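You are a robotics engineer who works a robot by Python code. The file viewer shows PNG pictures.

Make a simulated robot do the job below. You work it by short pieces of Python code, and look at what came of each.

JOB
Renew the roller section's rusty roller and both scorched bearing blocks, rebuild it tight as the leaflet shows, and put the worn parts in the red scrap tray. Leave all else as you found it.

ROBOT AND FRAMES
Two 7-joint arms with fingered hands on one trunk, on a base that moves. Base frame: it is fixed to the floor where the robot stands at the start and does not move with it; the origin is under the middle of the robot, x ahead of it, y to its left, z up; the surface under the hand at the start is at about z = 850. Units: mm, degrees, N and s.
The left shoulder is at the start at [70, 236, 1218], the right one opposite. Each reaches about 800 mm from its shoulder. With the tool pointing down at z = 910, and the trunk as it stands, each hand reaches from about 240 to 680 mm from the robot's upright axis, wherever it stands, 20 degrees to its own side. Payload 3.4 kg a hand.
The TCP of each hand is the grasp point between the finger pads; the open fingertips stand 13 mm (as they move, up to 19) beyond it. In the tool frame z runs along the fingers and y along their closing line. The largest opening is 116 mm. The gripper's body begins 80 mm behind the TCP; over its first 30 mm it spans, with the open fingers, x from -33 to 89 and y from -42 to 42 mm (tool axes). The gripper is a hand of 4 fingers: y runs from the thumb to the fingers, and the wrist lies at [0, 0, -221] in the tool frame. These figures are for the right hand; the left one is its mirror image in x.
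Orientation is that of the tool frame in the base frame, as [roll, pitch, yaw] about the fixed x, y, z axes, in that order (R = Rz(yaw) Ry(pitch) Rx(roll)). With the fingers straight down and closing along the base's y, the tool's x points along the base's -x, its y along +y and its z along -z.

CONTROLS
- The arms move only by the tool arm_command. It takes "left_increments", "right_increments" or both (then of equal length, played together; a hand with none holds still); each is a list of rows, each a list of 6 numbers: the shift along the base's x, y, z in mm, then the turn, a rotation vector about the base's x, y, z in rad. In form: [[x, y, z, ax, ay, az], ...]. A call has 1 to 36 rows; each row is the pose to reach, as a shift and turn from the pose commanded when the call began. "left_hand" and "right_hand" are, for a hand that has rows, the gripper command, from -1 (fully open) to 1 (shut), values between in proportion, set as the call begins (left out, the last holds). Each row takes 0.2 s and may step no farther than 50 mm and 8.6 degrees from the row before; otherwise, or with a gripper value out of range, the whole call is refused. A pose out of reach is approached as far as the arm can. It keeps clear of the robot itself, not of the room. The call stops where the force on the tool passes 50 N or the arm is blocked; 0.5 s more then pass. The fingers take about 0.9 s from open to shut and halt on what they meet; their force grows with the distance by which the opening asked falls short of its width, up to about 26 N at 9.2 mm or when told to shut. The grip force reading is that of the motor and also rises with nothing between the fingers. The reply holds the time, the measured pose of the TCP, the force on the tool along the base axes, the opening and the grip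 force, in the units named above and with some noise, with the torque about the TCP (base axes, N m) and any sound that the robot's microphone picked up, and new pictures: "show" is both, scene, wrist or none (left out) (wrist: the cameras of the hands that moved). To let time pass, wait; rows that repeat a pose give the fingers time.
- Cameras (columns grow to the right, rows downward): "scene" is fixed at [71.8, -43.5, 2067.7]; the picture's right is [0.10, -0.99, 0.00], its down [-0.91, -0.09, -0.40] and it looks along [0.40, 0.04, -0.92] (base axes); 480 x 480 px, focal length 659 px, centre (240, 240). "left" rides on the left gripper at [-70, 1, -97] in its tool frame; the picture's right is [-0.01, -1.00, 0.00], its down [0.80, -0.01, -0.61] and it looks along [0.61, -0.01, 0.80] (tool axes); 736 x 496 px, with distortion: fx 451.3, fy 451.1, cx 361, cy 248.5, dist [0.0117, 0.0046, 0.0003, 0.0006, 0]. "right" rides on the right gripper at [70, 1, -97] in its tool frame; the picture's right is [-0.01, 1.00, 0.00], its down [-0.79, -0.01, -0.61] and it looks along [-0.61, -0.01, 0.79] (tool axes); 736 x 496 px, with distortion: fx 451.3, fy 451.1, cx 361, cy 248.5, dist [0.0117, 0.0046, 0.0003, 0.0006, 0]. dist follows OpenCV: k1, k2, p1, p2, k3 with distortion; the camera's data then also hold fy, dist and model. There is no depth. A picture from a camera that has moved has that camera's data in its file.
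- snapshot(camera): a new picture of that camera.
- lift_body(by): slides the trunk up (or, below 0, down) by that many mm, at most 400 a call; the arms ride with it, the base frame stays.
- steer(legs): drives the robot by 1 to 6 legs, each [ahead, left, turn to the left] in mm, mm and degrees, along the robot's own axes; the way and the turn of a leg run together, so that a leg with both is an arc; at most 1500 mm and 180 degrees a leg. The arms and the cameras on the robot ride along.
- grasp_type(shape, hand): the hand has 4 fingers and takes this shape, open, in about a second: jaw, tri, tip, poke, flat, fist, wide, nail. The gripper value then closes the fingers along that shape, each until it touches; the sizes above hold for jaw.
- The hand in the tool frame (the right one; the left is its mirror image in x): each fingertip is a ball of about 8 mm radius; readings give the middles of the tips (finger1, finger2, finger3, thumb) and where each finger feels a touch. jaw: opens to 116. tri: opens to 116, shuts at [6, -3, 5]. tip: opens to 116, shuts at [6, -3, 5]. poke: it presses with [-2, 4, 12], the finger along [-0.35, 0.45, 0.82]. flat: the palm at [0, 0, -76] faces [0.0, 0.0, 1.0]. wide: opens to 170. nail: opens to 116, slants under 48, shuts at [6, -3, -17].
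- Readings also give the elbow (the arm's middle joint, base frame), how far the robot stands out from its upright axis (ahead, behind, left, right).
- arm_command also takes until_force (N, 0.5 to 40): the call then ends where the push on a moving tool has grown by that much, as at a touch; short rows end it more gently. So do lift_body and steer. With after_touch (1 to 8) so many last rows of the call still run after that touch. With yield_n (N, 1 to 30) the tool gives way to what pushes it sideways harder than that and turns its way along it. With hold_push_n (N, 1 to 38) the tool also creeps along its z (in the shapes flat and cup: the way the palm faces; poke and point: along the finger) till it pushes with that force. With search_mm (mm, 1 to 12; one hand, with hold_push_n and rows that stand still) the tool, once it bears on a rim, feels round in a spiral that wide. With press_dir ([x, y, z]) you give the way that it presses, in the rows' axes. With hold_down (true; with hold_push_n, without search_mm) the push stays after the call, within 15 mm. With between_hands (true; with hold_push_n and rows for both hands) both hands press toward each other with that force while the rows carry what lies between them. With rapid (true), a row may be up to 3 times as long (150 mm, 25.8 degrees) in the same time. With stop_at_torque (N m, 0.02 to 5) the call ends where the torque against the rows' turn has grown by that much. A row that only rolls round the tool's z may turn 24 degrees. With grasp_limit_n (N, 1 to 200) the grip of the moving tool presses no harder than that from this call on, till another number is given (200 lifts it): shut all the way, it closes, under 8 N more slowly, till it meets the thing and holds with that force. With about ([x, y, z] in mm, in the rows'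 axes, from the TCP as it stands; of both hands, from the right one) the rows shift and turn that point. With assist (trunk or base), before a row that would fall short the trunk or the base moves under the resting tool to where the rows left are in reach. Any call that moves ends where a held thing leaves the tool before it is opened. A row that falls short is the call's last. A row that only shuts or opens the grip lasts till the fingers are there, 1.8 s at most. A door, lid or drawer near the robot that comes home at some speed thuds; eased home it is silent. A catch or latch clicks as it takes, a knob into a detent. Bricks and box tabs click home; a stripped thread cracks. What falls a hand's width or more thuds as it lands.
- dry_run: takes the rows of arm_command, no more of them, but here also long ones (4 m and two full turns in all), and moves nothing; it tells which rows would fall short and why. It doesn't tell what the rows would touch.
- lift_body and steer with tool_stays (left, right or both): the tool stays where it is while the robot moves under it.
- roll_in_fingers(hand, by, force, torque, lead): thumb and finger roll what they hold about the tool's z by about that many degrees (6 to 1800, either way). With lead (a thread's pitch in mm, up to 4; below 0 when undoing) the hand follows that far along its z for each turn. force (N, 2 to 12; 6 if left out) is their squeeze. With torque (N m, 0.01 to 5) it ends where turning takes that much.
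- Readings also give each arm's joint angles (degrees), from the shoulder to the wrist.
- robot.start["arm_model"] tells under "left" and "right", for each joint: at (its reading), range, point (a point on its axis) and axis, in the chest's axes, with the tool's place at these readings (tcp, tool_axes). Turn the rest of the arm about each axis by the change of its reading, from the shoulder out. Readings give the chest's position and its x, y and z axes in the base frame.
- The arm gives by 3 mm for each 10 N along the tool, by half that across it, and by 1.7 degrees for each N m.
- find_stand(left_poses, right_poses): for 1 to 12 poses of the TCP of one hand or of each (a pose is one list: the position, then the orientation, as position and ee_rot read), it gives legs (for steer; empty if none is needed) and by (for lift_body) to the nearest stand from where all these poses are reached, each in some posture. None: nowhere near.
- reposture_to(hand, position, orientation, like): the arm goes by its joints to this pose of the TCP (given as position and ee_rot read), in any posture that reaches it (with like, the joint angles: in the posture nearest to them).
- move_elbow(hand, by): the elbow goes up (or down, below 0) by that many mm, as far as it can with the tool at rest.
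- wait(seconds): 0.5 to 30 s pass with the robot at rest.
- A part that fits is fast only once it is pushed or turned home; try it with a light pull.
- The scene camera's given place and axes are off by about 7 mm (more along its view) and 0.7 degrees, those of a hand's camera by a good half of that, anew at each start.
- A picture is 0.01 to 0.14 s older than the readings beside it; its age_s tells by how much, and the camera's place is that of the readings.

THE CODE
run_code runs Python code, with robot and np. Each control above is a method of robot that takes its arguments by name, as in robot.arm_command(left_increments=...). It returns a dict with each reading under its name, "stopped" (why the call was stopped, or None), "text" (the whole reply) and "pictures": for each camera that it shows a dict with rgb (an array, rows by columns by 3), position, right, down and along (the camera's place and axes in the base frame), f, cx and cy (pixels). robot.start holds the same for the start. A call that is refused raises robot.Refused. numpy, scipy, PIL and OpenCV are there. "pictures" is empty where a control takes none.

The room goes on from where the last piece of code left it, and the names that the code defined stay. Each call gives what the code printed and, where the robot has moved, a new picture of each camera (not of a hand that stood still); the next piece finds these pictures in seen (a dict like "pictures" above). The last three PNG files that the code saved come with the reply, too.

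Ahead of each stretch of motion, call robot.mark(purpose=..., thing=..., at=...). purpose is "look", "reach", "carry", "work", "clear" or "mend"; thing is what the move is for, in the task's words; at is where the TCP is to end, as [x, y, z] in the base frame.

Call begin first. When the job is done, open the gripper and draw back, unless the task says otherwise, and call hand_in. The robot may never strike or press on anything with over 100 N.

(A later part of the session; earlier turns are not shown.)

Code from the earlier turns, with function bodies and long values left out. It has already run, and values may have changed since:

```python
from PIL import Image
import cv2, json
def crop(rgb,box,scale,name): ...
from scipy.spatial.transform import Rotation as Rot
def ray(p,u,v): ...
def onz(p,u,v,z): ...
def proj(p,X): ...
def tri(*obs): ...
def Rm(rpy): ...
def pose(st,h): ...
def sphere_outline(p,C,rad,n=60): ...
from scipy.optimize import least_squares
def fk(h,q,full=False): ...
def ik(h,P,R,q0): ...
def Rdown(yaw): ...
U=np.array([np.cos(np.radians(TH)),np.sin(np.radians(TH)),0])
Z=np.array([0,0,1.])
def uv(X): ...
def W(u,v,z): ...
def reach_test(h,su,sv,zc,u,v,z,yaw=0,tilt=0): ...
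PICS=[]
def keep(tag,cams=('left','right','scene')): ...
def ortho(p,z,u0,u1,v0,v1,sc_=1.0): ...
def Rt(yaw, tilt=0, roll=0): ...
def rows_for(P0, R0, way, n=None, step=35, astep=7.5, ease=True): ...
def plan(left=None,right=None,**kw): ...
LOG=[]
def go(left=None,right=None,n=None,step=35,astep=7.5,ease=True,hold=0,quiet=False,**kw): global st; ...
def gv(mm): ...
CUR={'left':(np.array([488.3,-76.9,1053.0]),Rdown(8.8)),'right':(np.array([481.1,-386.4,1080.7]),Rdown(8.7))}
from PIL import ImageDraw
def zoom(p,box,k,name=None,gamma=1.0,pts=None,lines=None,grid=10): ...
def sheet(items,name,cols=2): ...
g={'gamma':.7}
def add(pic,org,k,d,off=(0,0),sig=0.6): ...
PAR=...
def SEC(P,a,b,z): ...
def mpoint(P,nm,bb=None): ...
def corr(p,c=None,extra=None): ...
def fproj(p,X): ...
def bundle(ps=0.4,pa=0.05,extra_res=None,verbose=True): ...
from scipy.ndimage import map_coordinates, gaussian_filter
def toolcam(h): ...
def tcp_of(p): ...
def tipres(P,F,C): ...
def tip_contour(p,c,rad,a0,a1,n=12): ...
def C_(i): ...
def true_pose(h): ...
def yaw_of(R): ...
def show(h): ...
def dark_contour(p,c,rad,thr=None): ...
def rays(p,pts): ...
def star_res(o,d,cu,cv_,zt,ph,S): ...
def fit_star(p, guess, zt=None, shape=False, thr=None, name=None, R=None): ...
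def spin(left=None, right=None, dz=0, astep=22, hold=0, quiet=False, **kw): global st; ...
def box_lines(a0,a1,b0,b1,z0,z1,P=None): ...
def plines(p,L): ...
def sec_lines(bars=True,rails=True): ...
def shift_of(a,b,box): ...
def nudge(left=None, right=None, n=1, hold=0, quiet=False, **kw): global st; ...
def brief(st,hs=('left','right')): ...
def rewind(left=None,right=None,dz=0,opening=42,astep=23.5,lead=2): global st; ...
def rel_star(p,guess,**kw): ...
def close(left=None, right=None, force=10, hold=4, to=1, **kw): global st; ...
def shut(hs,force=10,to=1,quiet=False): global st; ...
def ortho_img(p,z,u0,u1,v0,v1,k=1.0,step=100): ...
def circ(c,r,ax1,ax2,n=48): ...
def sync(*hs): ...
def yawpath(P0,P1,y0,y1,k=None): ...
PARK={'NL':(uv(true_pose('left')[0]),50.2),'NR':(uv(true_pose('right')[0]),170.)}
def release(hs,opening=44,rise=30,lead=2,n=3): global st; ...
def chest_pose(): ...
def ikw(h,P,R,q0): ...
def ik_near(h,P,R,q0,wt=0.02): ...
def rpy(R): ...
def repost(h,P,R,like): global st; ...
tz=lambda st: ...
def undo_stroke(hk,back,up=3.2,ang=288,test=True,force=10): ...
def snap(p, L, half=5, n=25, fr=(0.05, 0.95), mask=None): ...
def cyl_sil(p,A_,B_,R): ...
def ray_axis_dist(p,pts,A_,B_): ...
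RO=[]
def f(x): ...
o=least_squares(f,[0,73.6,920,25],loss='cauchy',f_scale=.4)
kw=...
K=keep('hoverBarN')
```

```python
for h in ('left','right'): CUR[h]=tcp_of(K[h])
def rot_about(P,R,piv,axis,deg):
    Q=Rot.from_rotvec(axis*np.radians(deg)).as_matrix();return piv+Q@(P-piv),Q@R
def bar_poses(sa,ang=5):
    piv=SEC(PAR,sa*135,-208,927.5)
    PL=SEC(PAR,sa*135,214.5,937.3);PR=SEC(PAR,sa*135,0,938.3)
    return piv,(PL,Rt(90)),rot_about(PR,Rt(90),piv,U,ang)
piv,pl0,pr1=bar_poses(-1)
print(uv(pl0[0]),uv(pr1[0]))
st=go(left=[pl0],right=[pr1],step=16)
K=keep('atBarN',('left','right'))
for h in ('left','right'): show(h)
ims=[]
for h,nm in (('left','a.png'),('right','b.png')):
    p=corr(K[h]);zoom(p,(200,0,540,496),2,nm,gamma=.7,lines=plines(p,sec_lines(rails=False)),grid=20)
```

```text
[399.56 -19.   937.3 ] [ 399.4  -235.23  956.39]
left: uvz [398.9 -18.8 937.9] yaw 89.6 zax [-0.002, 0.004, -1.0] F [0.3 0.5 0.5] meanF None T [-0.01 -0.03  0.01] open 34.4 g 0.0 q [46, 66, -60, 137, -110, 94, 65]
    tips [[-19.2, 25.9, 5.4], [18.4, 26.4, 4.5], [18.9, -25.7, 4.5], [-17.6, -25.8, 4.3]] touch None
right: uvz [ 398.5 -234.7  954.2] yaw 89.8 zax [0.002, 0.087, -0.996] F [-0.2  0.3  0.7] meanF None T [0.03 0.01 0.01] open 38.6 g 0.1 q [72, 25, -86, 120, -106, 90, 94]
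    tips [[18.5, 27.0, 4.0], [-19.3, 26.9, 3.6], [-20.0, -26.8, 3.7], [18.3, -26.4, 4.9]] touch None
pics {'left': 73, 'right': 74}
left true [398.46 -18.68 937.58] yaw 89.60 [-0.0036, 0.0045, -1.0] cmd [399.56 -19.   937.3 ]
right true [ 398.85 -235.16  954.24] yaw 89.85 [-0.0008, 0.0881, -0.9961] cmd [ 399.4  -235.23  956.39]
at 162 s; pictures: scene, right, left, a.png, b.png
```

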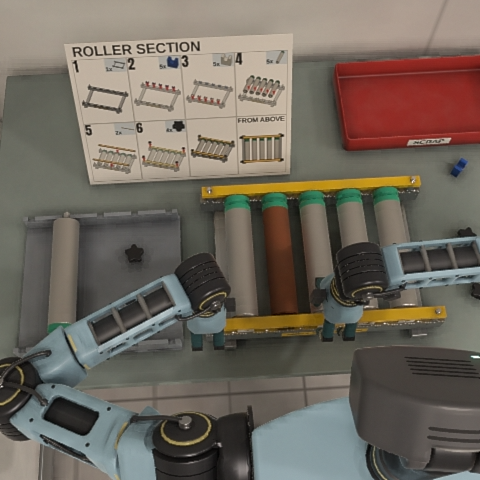

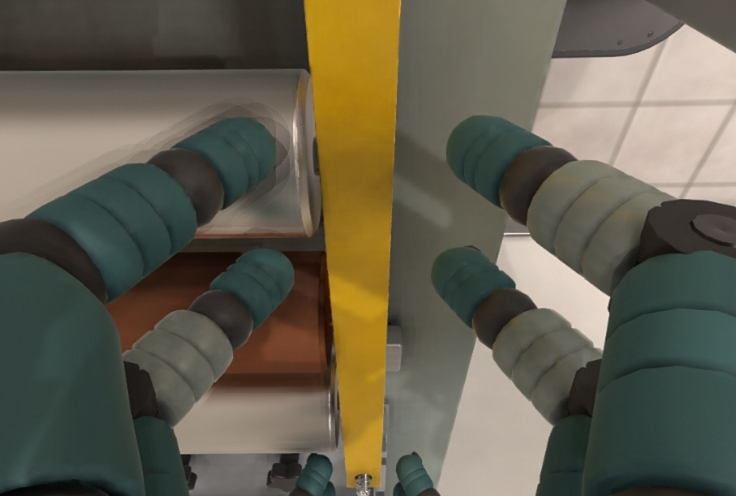

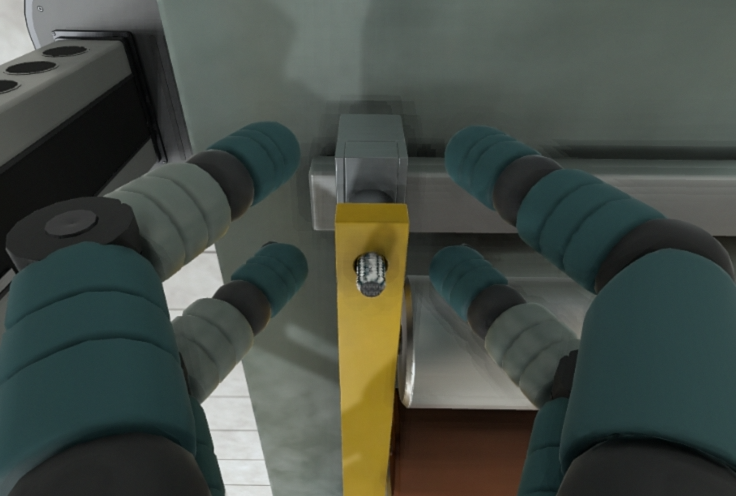

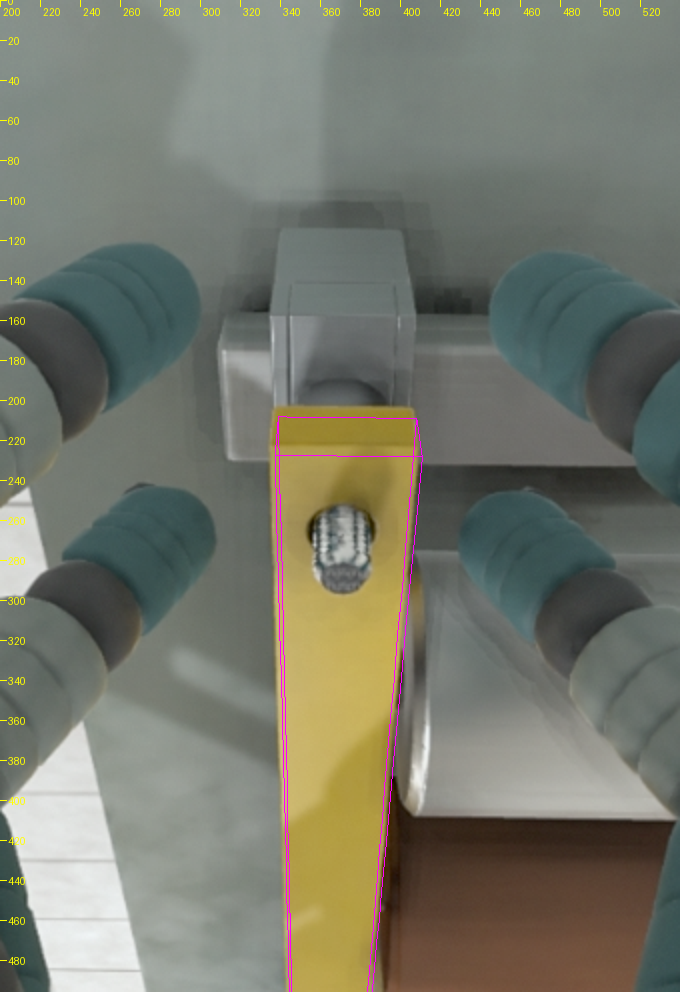

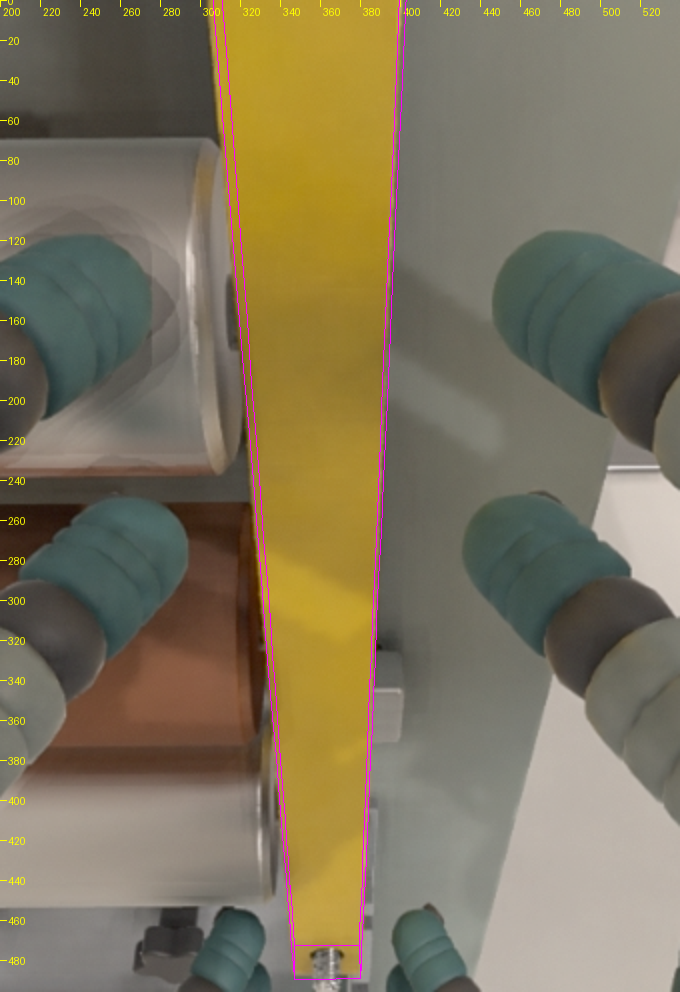

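```python
robot.mark(purpose='work',thing='near yellow bar',at=list(pl0[0]+Z*35))
st=shut(('left',),force=15)
K=keep('pinchN',('left',))
P0,R0_=CUR['left']
way=[rot_about(P0,R0_,piv,U,a) for a in (1.25,2.5,3.75,5)]
st=go(left=way,right=[(CUR['right'][0]+Z*1.5,CUR['right'][1])],n=7,until_force=12,hold=1)
K=keep('liftN',('left','right'))
```

```text
left: uvz [398.9 -18.7 937.6] yaw 89.6 zax [-0.003, 0.004, -1.0] F [-0.3  0.5 -1.3] meanF [ 0.   0.1 -0.1] T [0.01 0.01 0.01] open 1.7 g 15.3 q [46, 66, -60, 137, -110, 94, 65]
    tips [[-19.1, 7.0, 3.9], [19.6, 14.5, 4.1], [18.8, -15.8, 4.3], [-17.7, -3.0, 4.1]] touch [None, [19.2, 9.4, 3.6], [18.9, -11.1, 4.3], None]
pics {'left': 75}
left: uvz [398.7 -20.7 972.9] yaw 89.7 zax [-0.001, 0.087, -0.996] F [-0.3  0.2 -1.5] meanF None T [ 0.02 -0.03  0.  ] open 1.7 g 14.4 q [52, 61, -59, 138, -106, 105, 69]
    tips [[-19.1, 7.0, 3.9], [19.6, 14.5, 4.1], [18.8, -15.8, 4.3], [-17.7, -3.0, 4.1]] touch [None, [19.7, 8.7, 4.0], [19.4, -10.8, 4.2], None]
right: uvz [ 398.1 -234.1  956.3] yaw 89.8 zax [0.002, 0.087, -0.996] F [ 0.3 -0.3  0.2] meanF None T [-0.   -0.01 -0.03] open 38.6 g 0.1 q [73, 25, -85, 121, -106, 90, 94]
    tips [[18.5, 27.0, 4.0], [-19.3, 26.9, 3.6], [-20.0, -26.8, 3.7], [18.3, -26.4, 4.9]] touch None
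pics {'left': 76, 'right': 77}
at 166 s; pictures: scene, left
```

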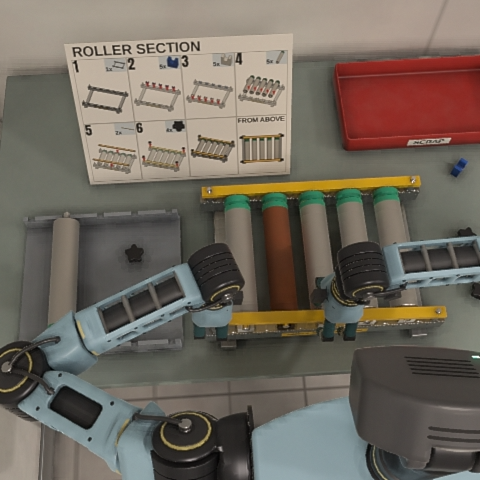

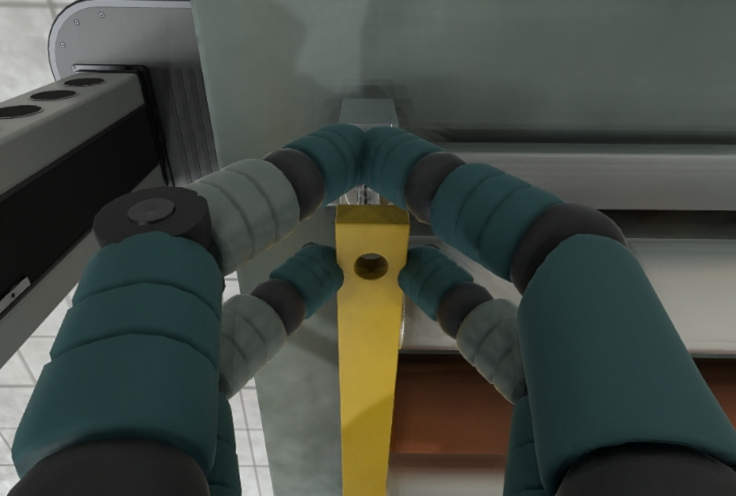

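```python
def bar_in_hand(p,init=(0,0,3.5,0,0),xr=(-60,150),name=None,half=6):
    # fit the bar's top edges in the tool frame: y offset, z of the top face, yaw, pitch
    h=p['cam'];q=corr(toolcam(h));q['rgb']=p['rgb'];sg=-1 if h=='right' else 1
    def edges(x):
        return [(np.array([sg*xr[0],x[0]+s_*10+np.radians(x[2])*xr[0],x[1]+np.radians(x[3])*xr[0]]),np.array([sg*xr[1],x[0]+s_*10+np.radians(x[2])*xr[1],x[1]+np.radians(x[3])*xr[1]])) for s_ in (1,-1)]
    x=np.array([init[0],init[1],0,0.])
    for hf in (half,3):
        P_=[snap(q,L,half=hf,n=60,fr=(0,1)) for L in edges(x)]
        def f(x):
            out=[]
            for (A_,B_),pts in zip(edges(x),P_):
                n=np.cross(A_-q['position'],B_-q['position']);n/=np.linalg.norm(n);out+=list(rays(q,pts)@n*451)
            return np.array(out)
        o=least_squares(f,x,loss='cauchy',f_scale=.5);x=o.x
    print('bar in hand: y %.2f ztop %.2f yaw %.2f pitch %.2f'%tuple(x),'res %.2f'%np.median(np.abs(o.fun)),len(o.fun))
    if name: zoom(q,(220,0,520,496),2,name,gamma=.7,lines=plines(q,edges(x)),grid=20)
    return x
x=bar_in_hand(K['right'],init=(0,0),name='a.png',half=8)
```

```text
bar in hand: y -1.58 ztop 2.05 yaw 0.10 pitch 0.08 res 0.21 102
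at 166 s; pictures: a.png
```

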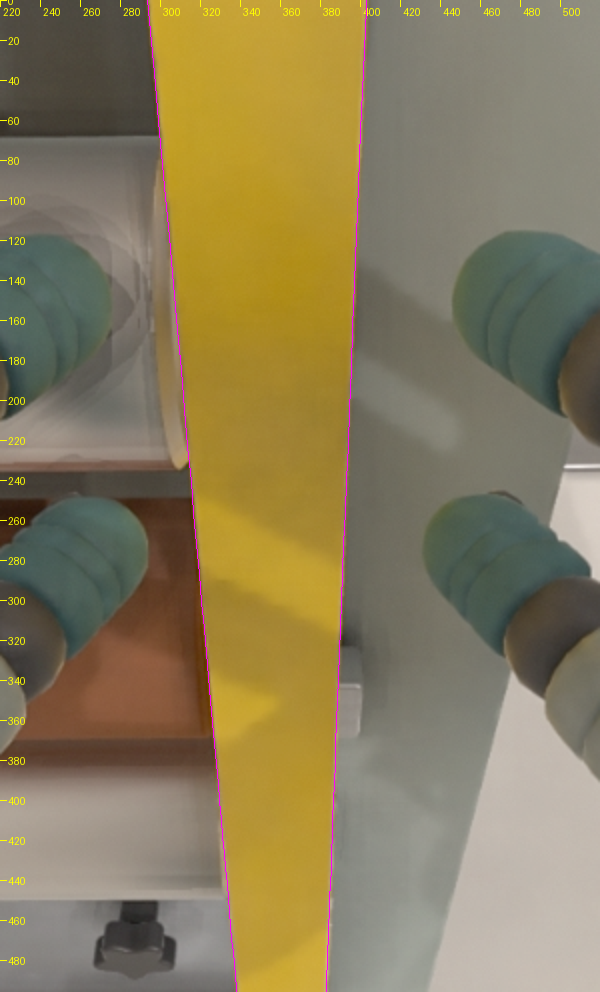

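```python
st=close(right=(1.4,0,-1.0,0),force=18,hold=6)
K=keep('gripBarN',('right',));x=bar_in_hand(K['right'],init=(0,1))
GRIPN=tcp_of(K['right']);print(uv(GRIPN[0]))
robot.mark(purpose='carry',thing='near yellow bar',at=list(W(580,-785,880)))
PL,RL=CUR['left'];PR,RR=CUR['right']
rows_l=[[0.]*6]*2+[[float(a) for a in np.r_[W(0,45,40)*f_,0,0,0]] for f_ in (.25,.6,1)]
st=robot.arm_command(left_increments=rows_l,left_hand=gv(38));LOG.append(st);CUR['left']=(PL+W(0,45,40),RL);brief(st)
st=nudge(right=(0,0,26),n=6,until_force=8,hold=1)
K=keep('upBarN');x=bar_in_hand(K['right'],init=(0,1))
```

```text
right: uvz [ 398.3 -233.7  953.8] yaw 89.8 zax [0.004, 0.089, -0.996] F [ 0.6 -0.5  0.2] meanF [ 0.3 -0.1 -0. ] T [ 0.02  0.01 -0.02] open 18.8 g 17.9 q [72, 25, -86, 120, -106, 90, 94]
    tips [[19.2, 14.9, 4.0], [-18.5, 14.5, 3.9], [-18.7, -14.6, 4.1], [17.5, -14.8, 2.4]] touch [[18.8, 9.8, 3.7], [-18.8, 10.1, 3.5], [-18.9, -10.2, 4.0], [17.9, -10.5, 3.1]]
pics {'right': 78}
bar in hand: y -0.07 ztop 0.17 yaw -0.06 pitch 0.14 res 0.20 90
[ 399.05 -234.67  955.34]
left: uvz [ 398.5   23.7 1012.9] yaw 89.7 zax [0.0, 0.085, -0.996] F [-0.5  0.3  0.9] meanF None T [-0.04 -0.02 -0.04] open 39.2 g 0.1 q [54, 72, -52, 139, -97, 104, 62]
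    tips [[-18.5, 27.2, 5.4], [18.8, 27.3, 4.1], [18.7, -26.9, 3.9], [-17.7, -26.6, 3.4]] touch None
right: uvz [ 398.1 -233.6  953.7] yaw 89.8 zax [0.0, 0.089, -0.996] F [ 0.3  0.1 -0.6] meanF None T [ 0.   -0.06 -0.02] open 18.8 g 18.3 q [72, 25, -86, 120, -106, 90, 94]
    tips [[19.2, 14.9, 4.0], [-18.5, 14.5, 3.9], [-18.7, -14.6, 4.1], [17.5, -14.8, 2.4]] touch [[18.8, 10.3, 3.9], [-19.0, 9.7, 4.1], [-18.8, -10.6, 3.9], [18.6, -10.0, 3.2]]
right: uvz [ 398.1 -234.5  979.9] yaw 89.8 zax [0.0, 0.089, -0.996] F [-0.3  0.  -2.2] meanF None T [-0.01  0.    0.02] open 18.8 g 18.0 q [75, 25, -83, 121, -102, 93, 95]
    tips [[19.2, 14.9, 4.0], [-18.5, 14.5, 3.9], [-18.7, -14.6, 4.1], [17.5, -14.8, 2.4]] touch [[19.0, 9.7, 3.9], [-18.7, 10.3, 4.0], [-19.6, -9.3, 3.8], [17.7, -9.7, 3.4]]
pics {'left': 79, 'right': 80, 'scene': 81}
bar in hand: y -0.04 ztop 0.18 yaw 0.02 pitch 0.20 res 0.19 93
at 171 s; pictures: scene, right, left
```

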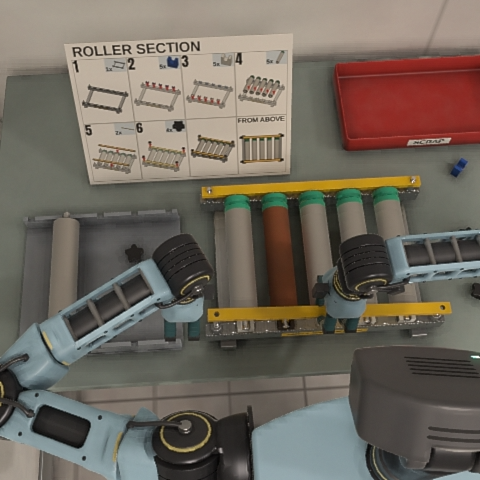

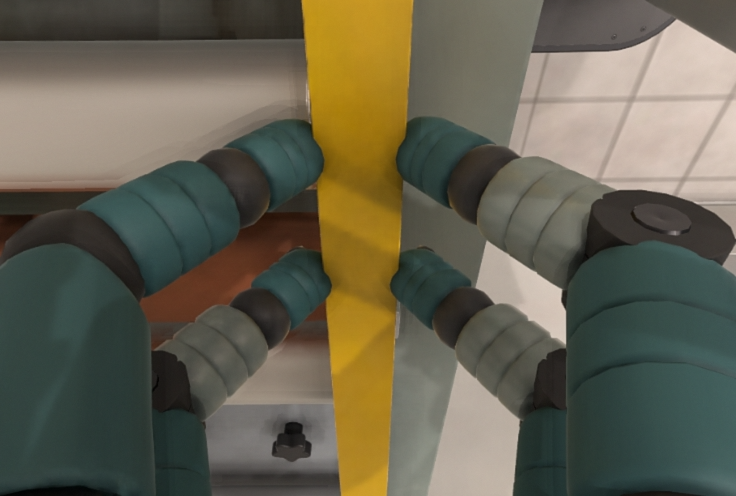

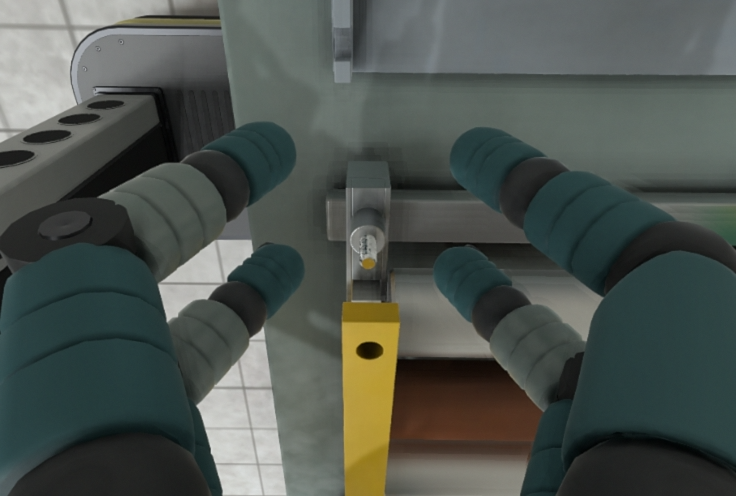

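```python
sheet([(PICS[33],(290,335,500,450),5,g),(PICS[43],(80,260,190,330),5,g),(PICS[67],(200,420,330,496),5,g)],'a.png',cols=1)
zoom(PICS[81],(200,290,460,350),5,'b.png',gamma=.7)
```

```text
at 171 s; pictures: a.png, b.png
```

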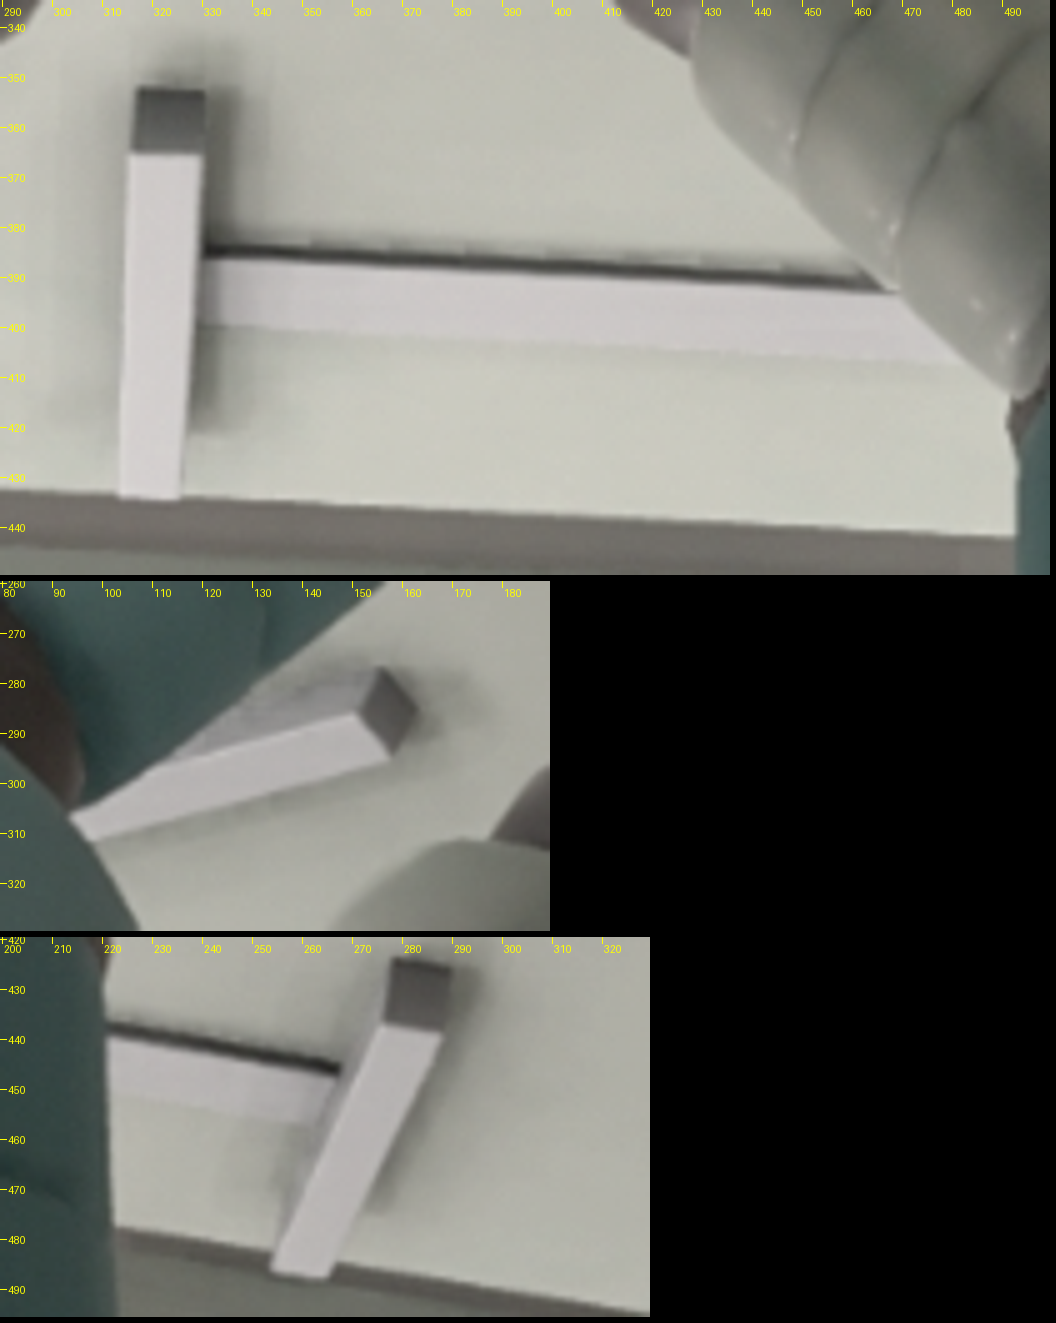

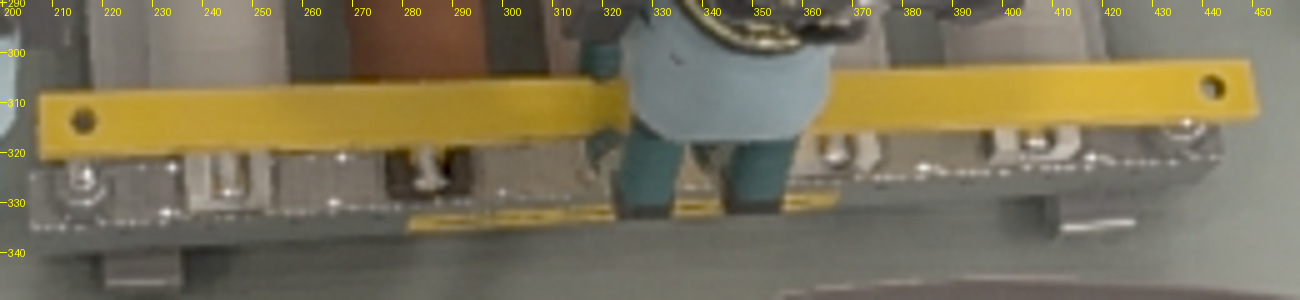

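```python
def vert_height(p,bot,top,z0=850):
    B=onz(p,*bot,z0);o,d=ray(p,*top);t=((B-o)[:2]@d[:2])/(d[:2]@d[:2]);return uv(B),(o+d*t)[2]
p=C_(33)
print(vert_height(p,(323.8,352.3),(322.8,365.3)),uv(onz(p,319.5,434,865)),uv(onz(p,400,389,853)),uv(onz(p,400,402.5,853)))
p=C_(67)
print(vert_height(p,(284,424.3),(282,438)),uv(onz(p,259.5,487.3,865)))
p=C_(43);print(vert_height(p,(156,277),(151,285.5)))
print(tri((C_(43),151,285.5),(C_(67),276,437)),uv(tri((C_(43),151,285.5),(C_(67),276,437))[0]))
```

```text
(array([ 449.11, -761.42,  850.  ]), np.float64(863.1481929285162)) [ 449.06 -858.73  865.  ] [ 517.41 -801.76  853.  ] [ 520.06 -821.71  853.  ]
(array([ 711.04, -762.85,  850.  ]), np.float64(863.463259919009)) [ 711.23 -860.73  865.  ]
(array([ 705.7, -761.3,  850. ]), np.float64(861.6956799312538))
(array([ 809.08, -647.11,  864.68]), [0.8, 0.8]) [ 704.54 -759.59  864.68]
at 171 s; pictures: none, as the robot has not moved
```

```python
sync('left','right')
kw=dict(right=[(W(415,-270,1015),Rt(90)),(W(480,-520,1015),Rt(120)),(W(502,-800,985),Rt(180))],left=[(W(480,20,1020),Rt(90)),(W(591,-17,995),Rt(90))])
print(robot.dry_run(**plan(**kw))['text'][:200])
st=go(**kw)
def drive(ahead,left,turn=0,**k):
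    global st
    st=robot.steer(legs=[[ahead,left,turn]],**k);LOG.append(st);print(st['robot x, y, heading'],uv(np.r_[st['robot x, y, heading'][:2],0]));brief(st);sync('left','right')
drive(78,0)
K=keep('overRest')
```

```text
every row is in reach
left fingertips at the last pose, as now bent (base frame): [[558.0, 86.0, 991.0], [564.0, 49.0, 991.0], [617.0, 57.0, 991.0], [612.0, 93.0, 992.0]]
right fingertips at the last 
left: uvz [592.1 -16.6 995. ] yaw 90.2 zax [0.003, 0.009, -1.0] F [ 0.1 -0.3 -0.9] meanF None T [-0.01 -0.04  0.01] open 39.2 g 0.1 q [68, 42, -63, 90, -107, 102, 43]
    tips [[-18.5, 27.2, 5.4], [18.8, 27.3, 4.1], [18.7, -26.9, 3.9], [-17.7, -26.6, 3.4]] touch None
right: uvz [ 504.2 -799.5  983.5] yaw 179.7 zax [-0.002, -0.003, -1.0] F [ 0.4  0.8 -2.3] meanF None T [-0.02  0.03 -0.05] open 19.1 g 17.9 q [69, 83, -71, 77, -92, 88, -96]
    tips [[19.2, 14.6, 4.1], [-18.5, 14.5, 3.9], [-18.7, -14.6, 4.1], [17.8, -15.4, 4.1]] touch [[18.7, 8.9, 3.4], [-18.8, 9.5, 4.0], [-19.2, -10.0, 4.5], [19.0, -10.2, 2.8]]
[183.3, -211.3, 8.6] [ 150.05 -236.07    0.  ]
left: uvz [671.1 -15.7 995. ] yaw 90.2 zax [0.002, 0.009, -1.0] F [-0.5  0.4 -0.3] meanF None T [-0.05  0.02 -0.01] open 39.2 g 0.1 q [68, 42, -63, 90, -107, 102, 43]
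    tips [[-18.5, 27.2, 5.4], [18.8, 27.3, 4.1], [18.7, -26.9, 3.9], [-17.7, -26.6, 3.4]] touch None
right: uvz [ 582.6 -798.3  984.6] yaw -180.0 zax [-0.003, -0.003, -1.0] F [ 0.2 -0.4 -2.5] meanF None T [0.01 0.01 0.  ] open 19.1 g 18.0 q [69, 83, -71, 77, -92, 88, -96]
    tips [[19.2, 14.6, 4.1], [-18.5, 14.5, 3.9], [-18.7, -14.6, 4.1], [17.8, -15.4, 4.1]] touch [[19.3, 9.6, 4.4], [-18.4, 10.1, 4.4], [-17.9, -10.5, 4.1], [18.6, -11.2, 3.5]]
pics {'left': 82, 'right': 83, 'scene': 84}
at 178 s; pictures: scene, right, left
```

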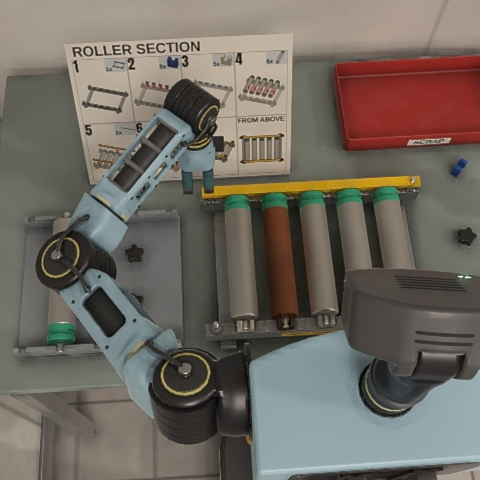

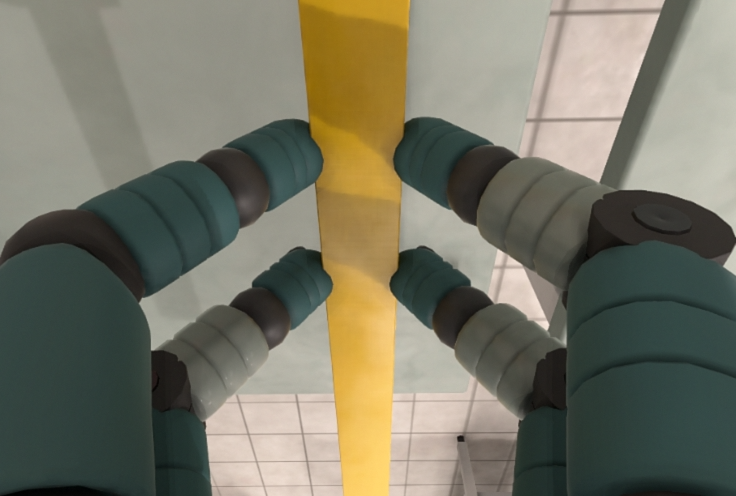

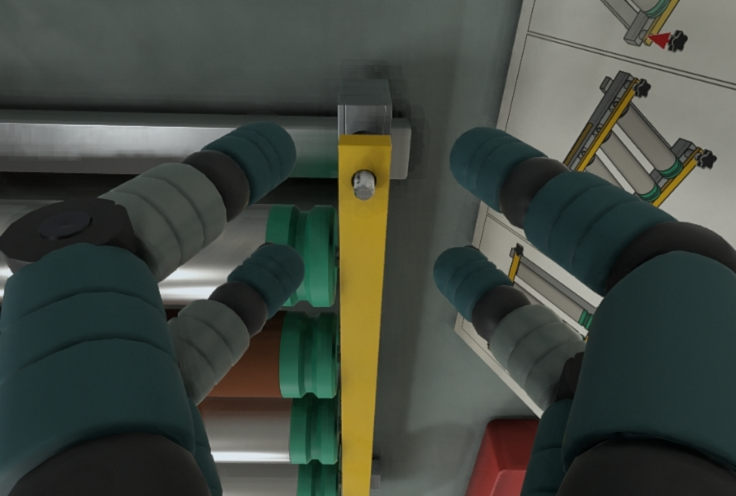

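```python
def table_mask(p):
    a=gaussian_filter(p['rgb'].astype(float),(1,1,0));R_,G,B=a[...,0],a[...,1],a[...,2];S_=a.sum(2)+1
    gr=(G-R_)/S_;gb=(G-B)/S_
    if p['cam']=='scene': m=(gr>-0.006)&(gr<0.03)&(gb>0.02)&(gb<0.06)&(G>70)
    elif p['cam']=='right': m=(gr>0.0)&(gr<0.03)&(gb>0.012)&(gb<0.045)&(G>100)
    else: m=(gr>0.012)&(gr<0.045)&(gb>0.008)&(gb<0.04)&(G>70)
    m=m.astype(np.uint8)
    if p['cam']!='scene':
        f_=np.zeros_like(m)
        for poly in ([(0,180),(150,150),(260,160),(260,330),(220,496),(0,496)],[(736,180),(560,150),(480,160),(460,330),(500,496),(736,496)]):
            cv2.fillPoly(f_,[np.array(poly)],1)
        m[f_>0]=0
    return cv2.morphologyEx(m,cv2.MORPH_OPEN,np.ones((3,3),np.uint8))
def coverage():
    acc=None
    for i,p in enumerate(PICS):
        q=corr(p);q['rgb']=table_mask(p)*255
        o=ortho(q,850,280,1100,-1000,560,0.8)>128
        acc=o.astype(int) if acc is None else acc+o
    return acc
acc=coverage()
im=Image.fromarray(np.uint8(np.clip(acc,0,3)*80)).convert('RGB');d=ImageDraw.Draw(im)
for u in range(300,1100,100): d.text((2,(1100-u)*.8-5),str(u),fill=(255,255,0))
for v in range(-900,560,100): d.text(((560-v)*.8,2),str(v),fill=(255,255,0))
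im.save('a.png')
ortho_img(C_(72),850,280,1100,-700,560,1.0).save('b.png')
```

```text
code10:14: RuntimeWarning: overflow encountered in cast
  return cv2.remap(p['rgb'],mx.reshape(uu.shape).astype(np.float32),my.reshape(uu.shape).astype(np.float32),cv2.INTER_CUBIC)
at 178 s; pictures: a.png, b.png
```

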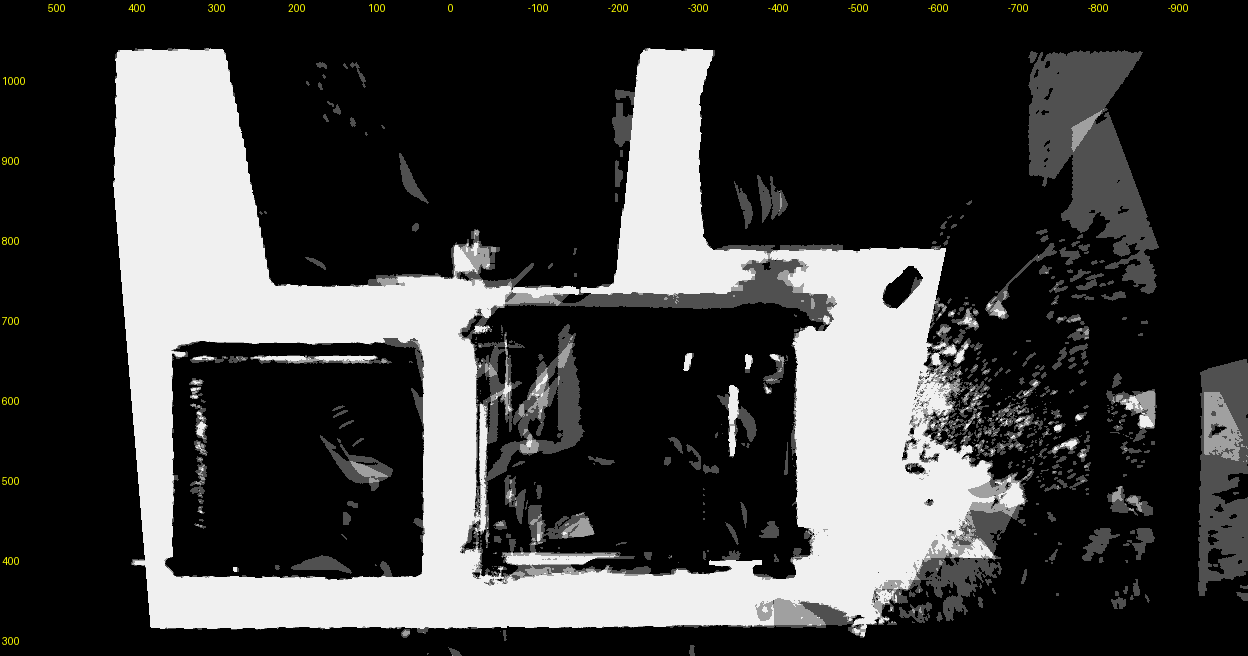

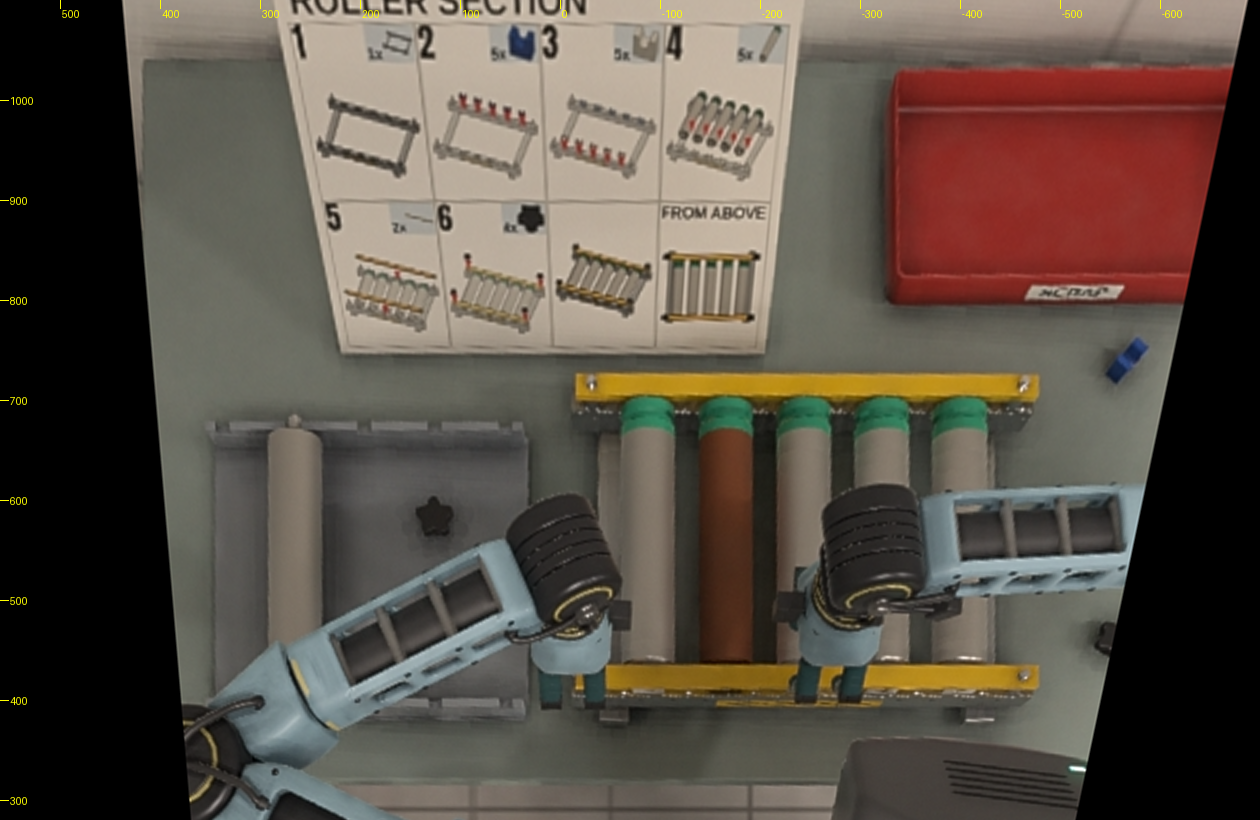

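```python
kw=dict(right=[(W(580,-840,884),Rt(180))],left=[(bar_poses(1)[1][0]+Z*0,Rt(90))])
print(robot.dry_run(**plan(**kw))['text'][:100])
st=go(**kw,step=22,left_hand=gv(36))
st=nudge(right=(0,0,-16),n=8,until_force=2.5)
K=keep('onRest',('left','right'));x=bar_in_hand(K['right'],init=(0,1))
RESTN=tcp_of(K['right']);print(uv(RESTN[0]),yaw_of(RESTN[1]))
```

```text
every row is in reach
left fingertips at the last pose, as now bent (base frame): [[634.0, 95.0, 932
left: uvz [668.7 -17.9 936.2] yaw 90.3 zax [-0.0, -0.0, -1.0] F [-0.2 -0.1 -0.4] meanF None T [-0.01  0.    0.02] open 35.3 g 0.1 q [63, 41, -66, 88, -110, 95, 42]
    tips [[-19.5, 24.9, 3.8], [19.0, 25.0, 3.7], [19.2, -26.1, 3.8], [-17.8, -26.1, 4.8]] touch None
right: uvz [ 581.3 -838.   883.6] yaw 179.9 zax [0.0, 0.003, -1.0] F [-1.2  0.8 -1.8] meanF None T [ 0.01 -0.01  0.02] open 19.1 g 18.3 q [59, 76, -74, 60, -89, 74, -106]
    tips [[19.2, 14.6, 4.1], [-18.5, 14.5, 3.9], [-18.7, -14.6, 4.1], [17.8, -15.4, 4.1]] touch [[19.3, 9.0, 3.4], [-18.2, 9.0, 3.7], [-18.9, -9.8, 4.8], [18.6, -11.3, 3.7]]
STOPPED: stopped in row 7 (right hand): the force on the tool changed by as much as was asked; the commanded pose now lies on the row's line, as far along as the tool got
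right: uvz [ 579.7 -839.6  875.2] yaw 179.9 zax [-0.002, 0.003, -1.0] F [-0.5  1.  -1.1] meanF None T [0.05 0.01 0.02] open 18.7 g 18.1 q [58, 75, -75, 59, -89, 73, -107]
    tips [[19.2, 14.6, 4.1], [-18.5, 14.5, 3.9], [-18.7, -14.6, 4.1], [17.8, -15.4, 4.1]] touch [[19.5, 9.1, 3.8], [-18.3, 10.1, 4.1], [-19.3, -10.2, 4.0], [18.1, -11.0, 3.8]]
   stopped in row 7 (right hand) : the force on the tool changed by as much as was asked; the commanded pose now lies on the row's line, as far along as the tool got
pics {'left': 85, 'right': 86}
bar in hand: y -0.21 ztop 0.98 yaw 0.77 pitch -0.11 res 0.20 94
[ 580.65 -839.43  877.66] 179.8367494000156
at 182 s; pictures: scene, right, left
```

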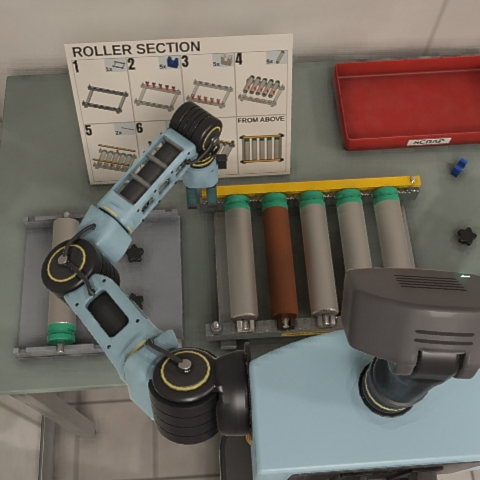

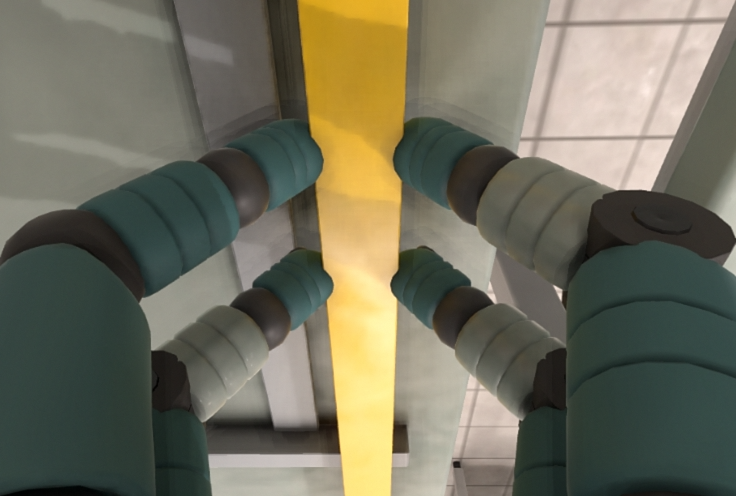

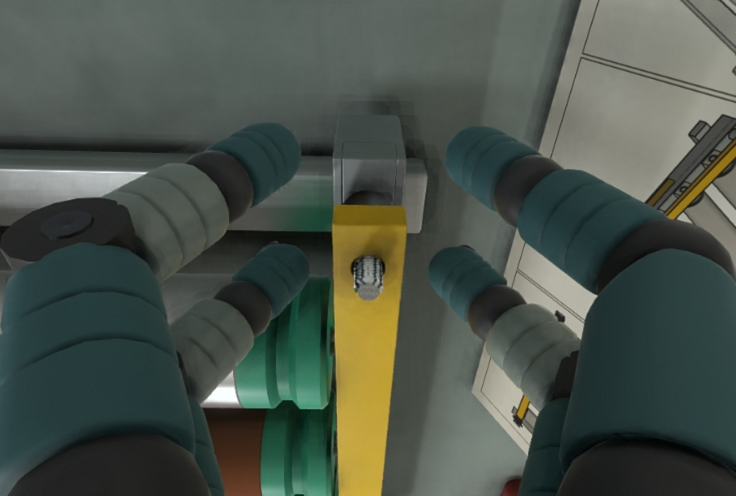

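```python
robot.mark(purpose='clear',thing='near yellow bar',at=list(W(580,-840,960)))
st=shut(('right',),force=3,quiet=True)
st=release(('right',),opening=38,rise=85,n=4)
K=keep('relBarN',('right',))
sync('right')
piv,pl0,pr1=bar_poses(1)
robot.mark(purpose='reach',thing='far yellow bar',at=list(pr1[0]))
kw=dict(right=[(W(600,-700,1010),Rt(160)),(W(660,-330,1015),Rt(100)),(W(669.5,-235,995),Rt(90,roll=4))])
print(robot.dry_run(**plan(**kw))['text'][:300])
Image.fromarray(K['right']['rgb']).save('a.png')
```

```text
right: uvz [ 577.8 -838.1  960.3] yaw 179.9 zax [0.002, 0.003, -1.0] F [-0.6 -0.   0.2] meanF None T [-0.02  0.02  0.01] open 38.3 g 0.0 q [66, 81, -70, 67, -92, 85, -104]
    tips [[19.4, 26.8, 3.8], [-19.0, 27.0, 3.7], [-19.7, -27.6, 3.9], [18.2, -27.2, 5.4]] touch None
pics {'right': 87}
every row is in reach
right fingertips at the last pose, as now bent (base frame): [[674.0, -156.0, 989.0], [668.0, -119.0, 991.0], [722.0, -111.0, 991.0], [727.0, -147.0, 988.0]]
at 185 s; pictures: scene, right, a.png
```

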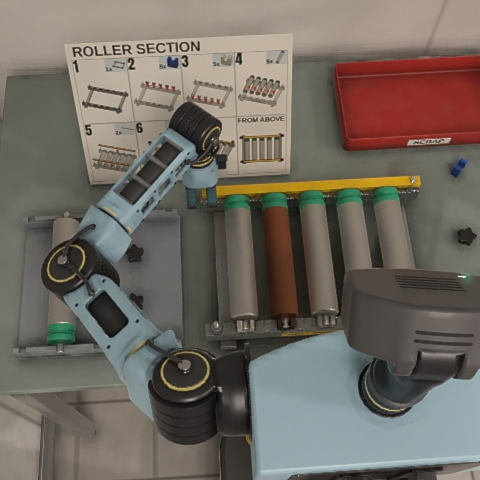

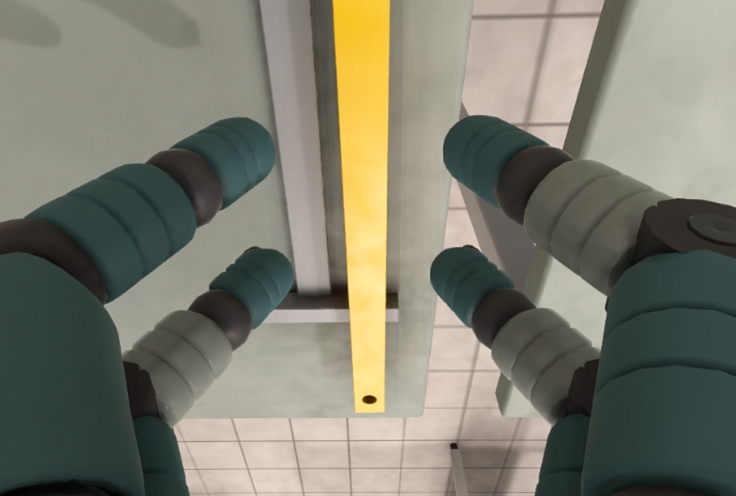

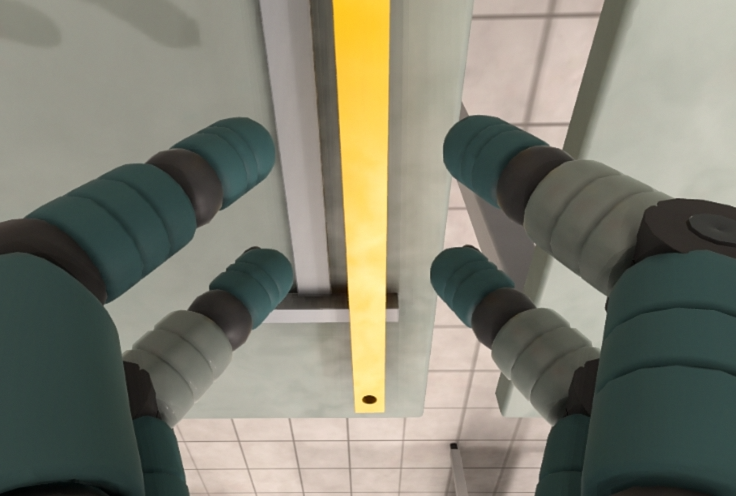

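```python
st=go(right=[(W(610,-690,1015),Rt(165))],quiet=True)
K1=keep('pass',('right',))
st=go(right=[(W(660,-330,1015),Rt(100)),(W(669.5,-235,995),Rt(90,roll=4))])
K=keep('hoverBarF')
Image.fromarray(K1['right']['rgb']).save('a.png')
p=corr(K['right']);zoom(p,(200,0,540,496),2,'b.png',gamma=.7,lines=plines(p,sec_lines(rails=False)),grid=20)
print(bar_in_hand(K['left'],init=(0,0),xr=(10,150)))
```

```text
pics {'right': 88}
right: uvz [ 670.6 -235.6  992.6] yaw 90.1 zax [-0.002, 0.07, -0.998] F [-0.4 -0.4  0.3] meanF None T [ 0.01  0.01 -0.01] open 38.3 g 0.0 q [76, 11, -73, 73, -105, 96, 59]
    tips [[19.4, 26.8, 3.8], [-19.0, 27.0, 3.7], [-19.7, -27.6, 3.9], [18.2, -27.2, 5.4]] touch None
pics {'left': 89, 'right': 90, 'scene': 91}
bar in hand: y 0.12 ztop -0.44 yaw 0.20 pitch -0.33 res 0.13 117
[ 0.12 -0.44  0.2  -0.33]
at 191 s; pictures: scene, right, a.png, b.png
```

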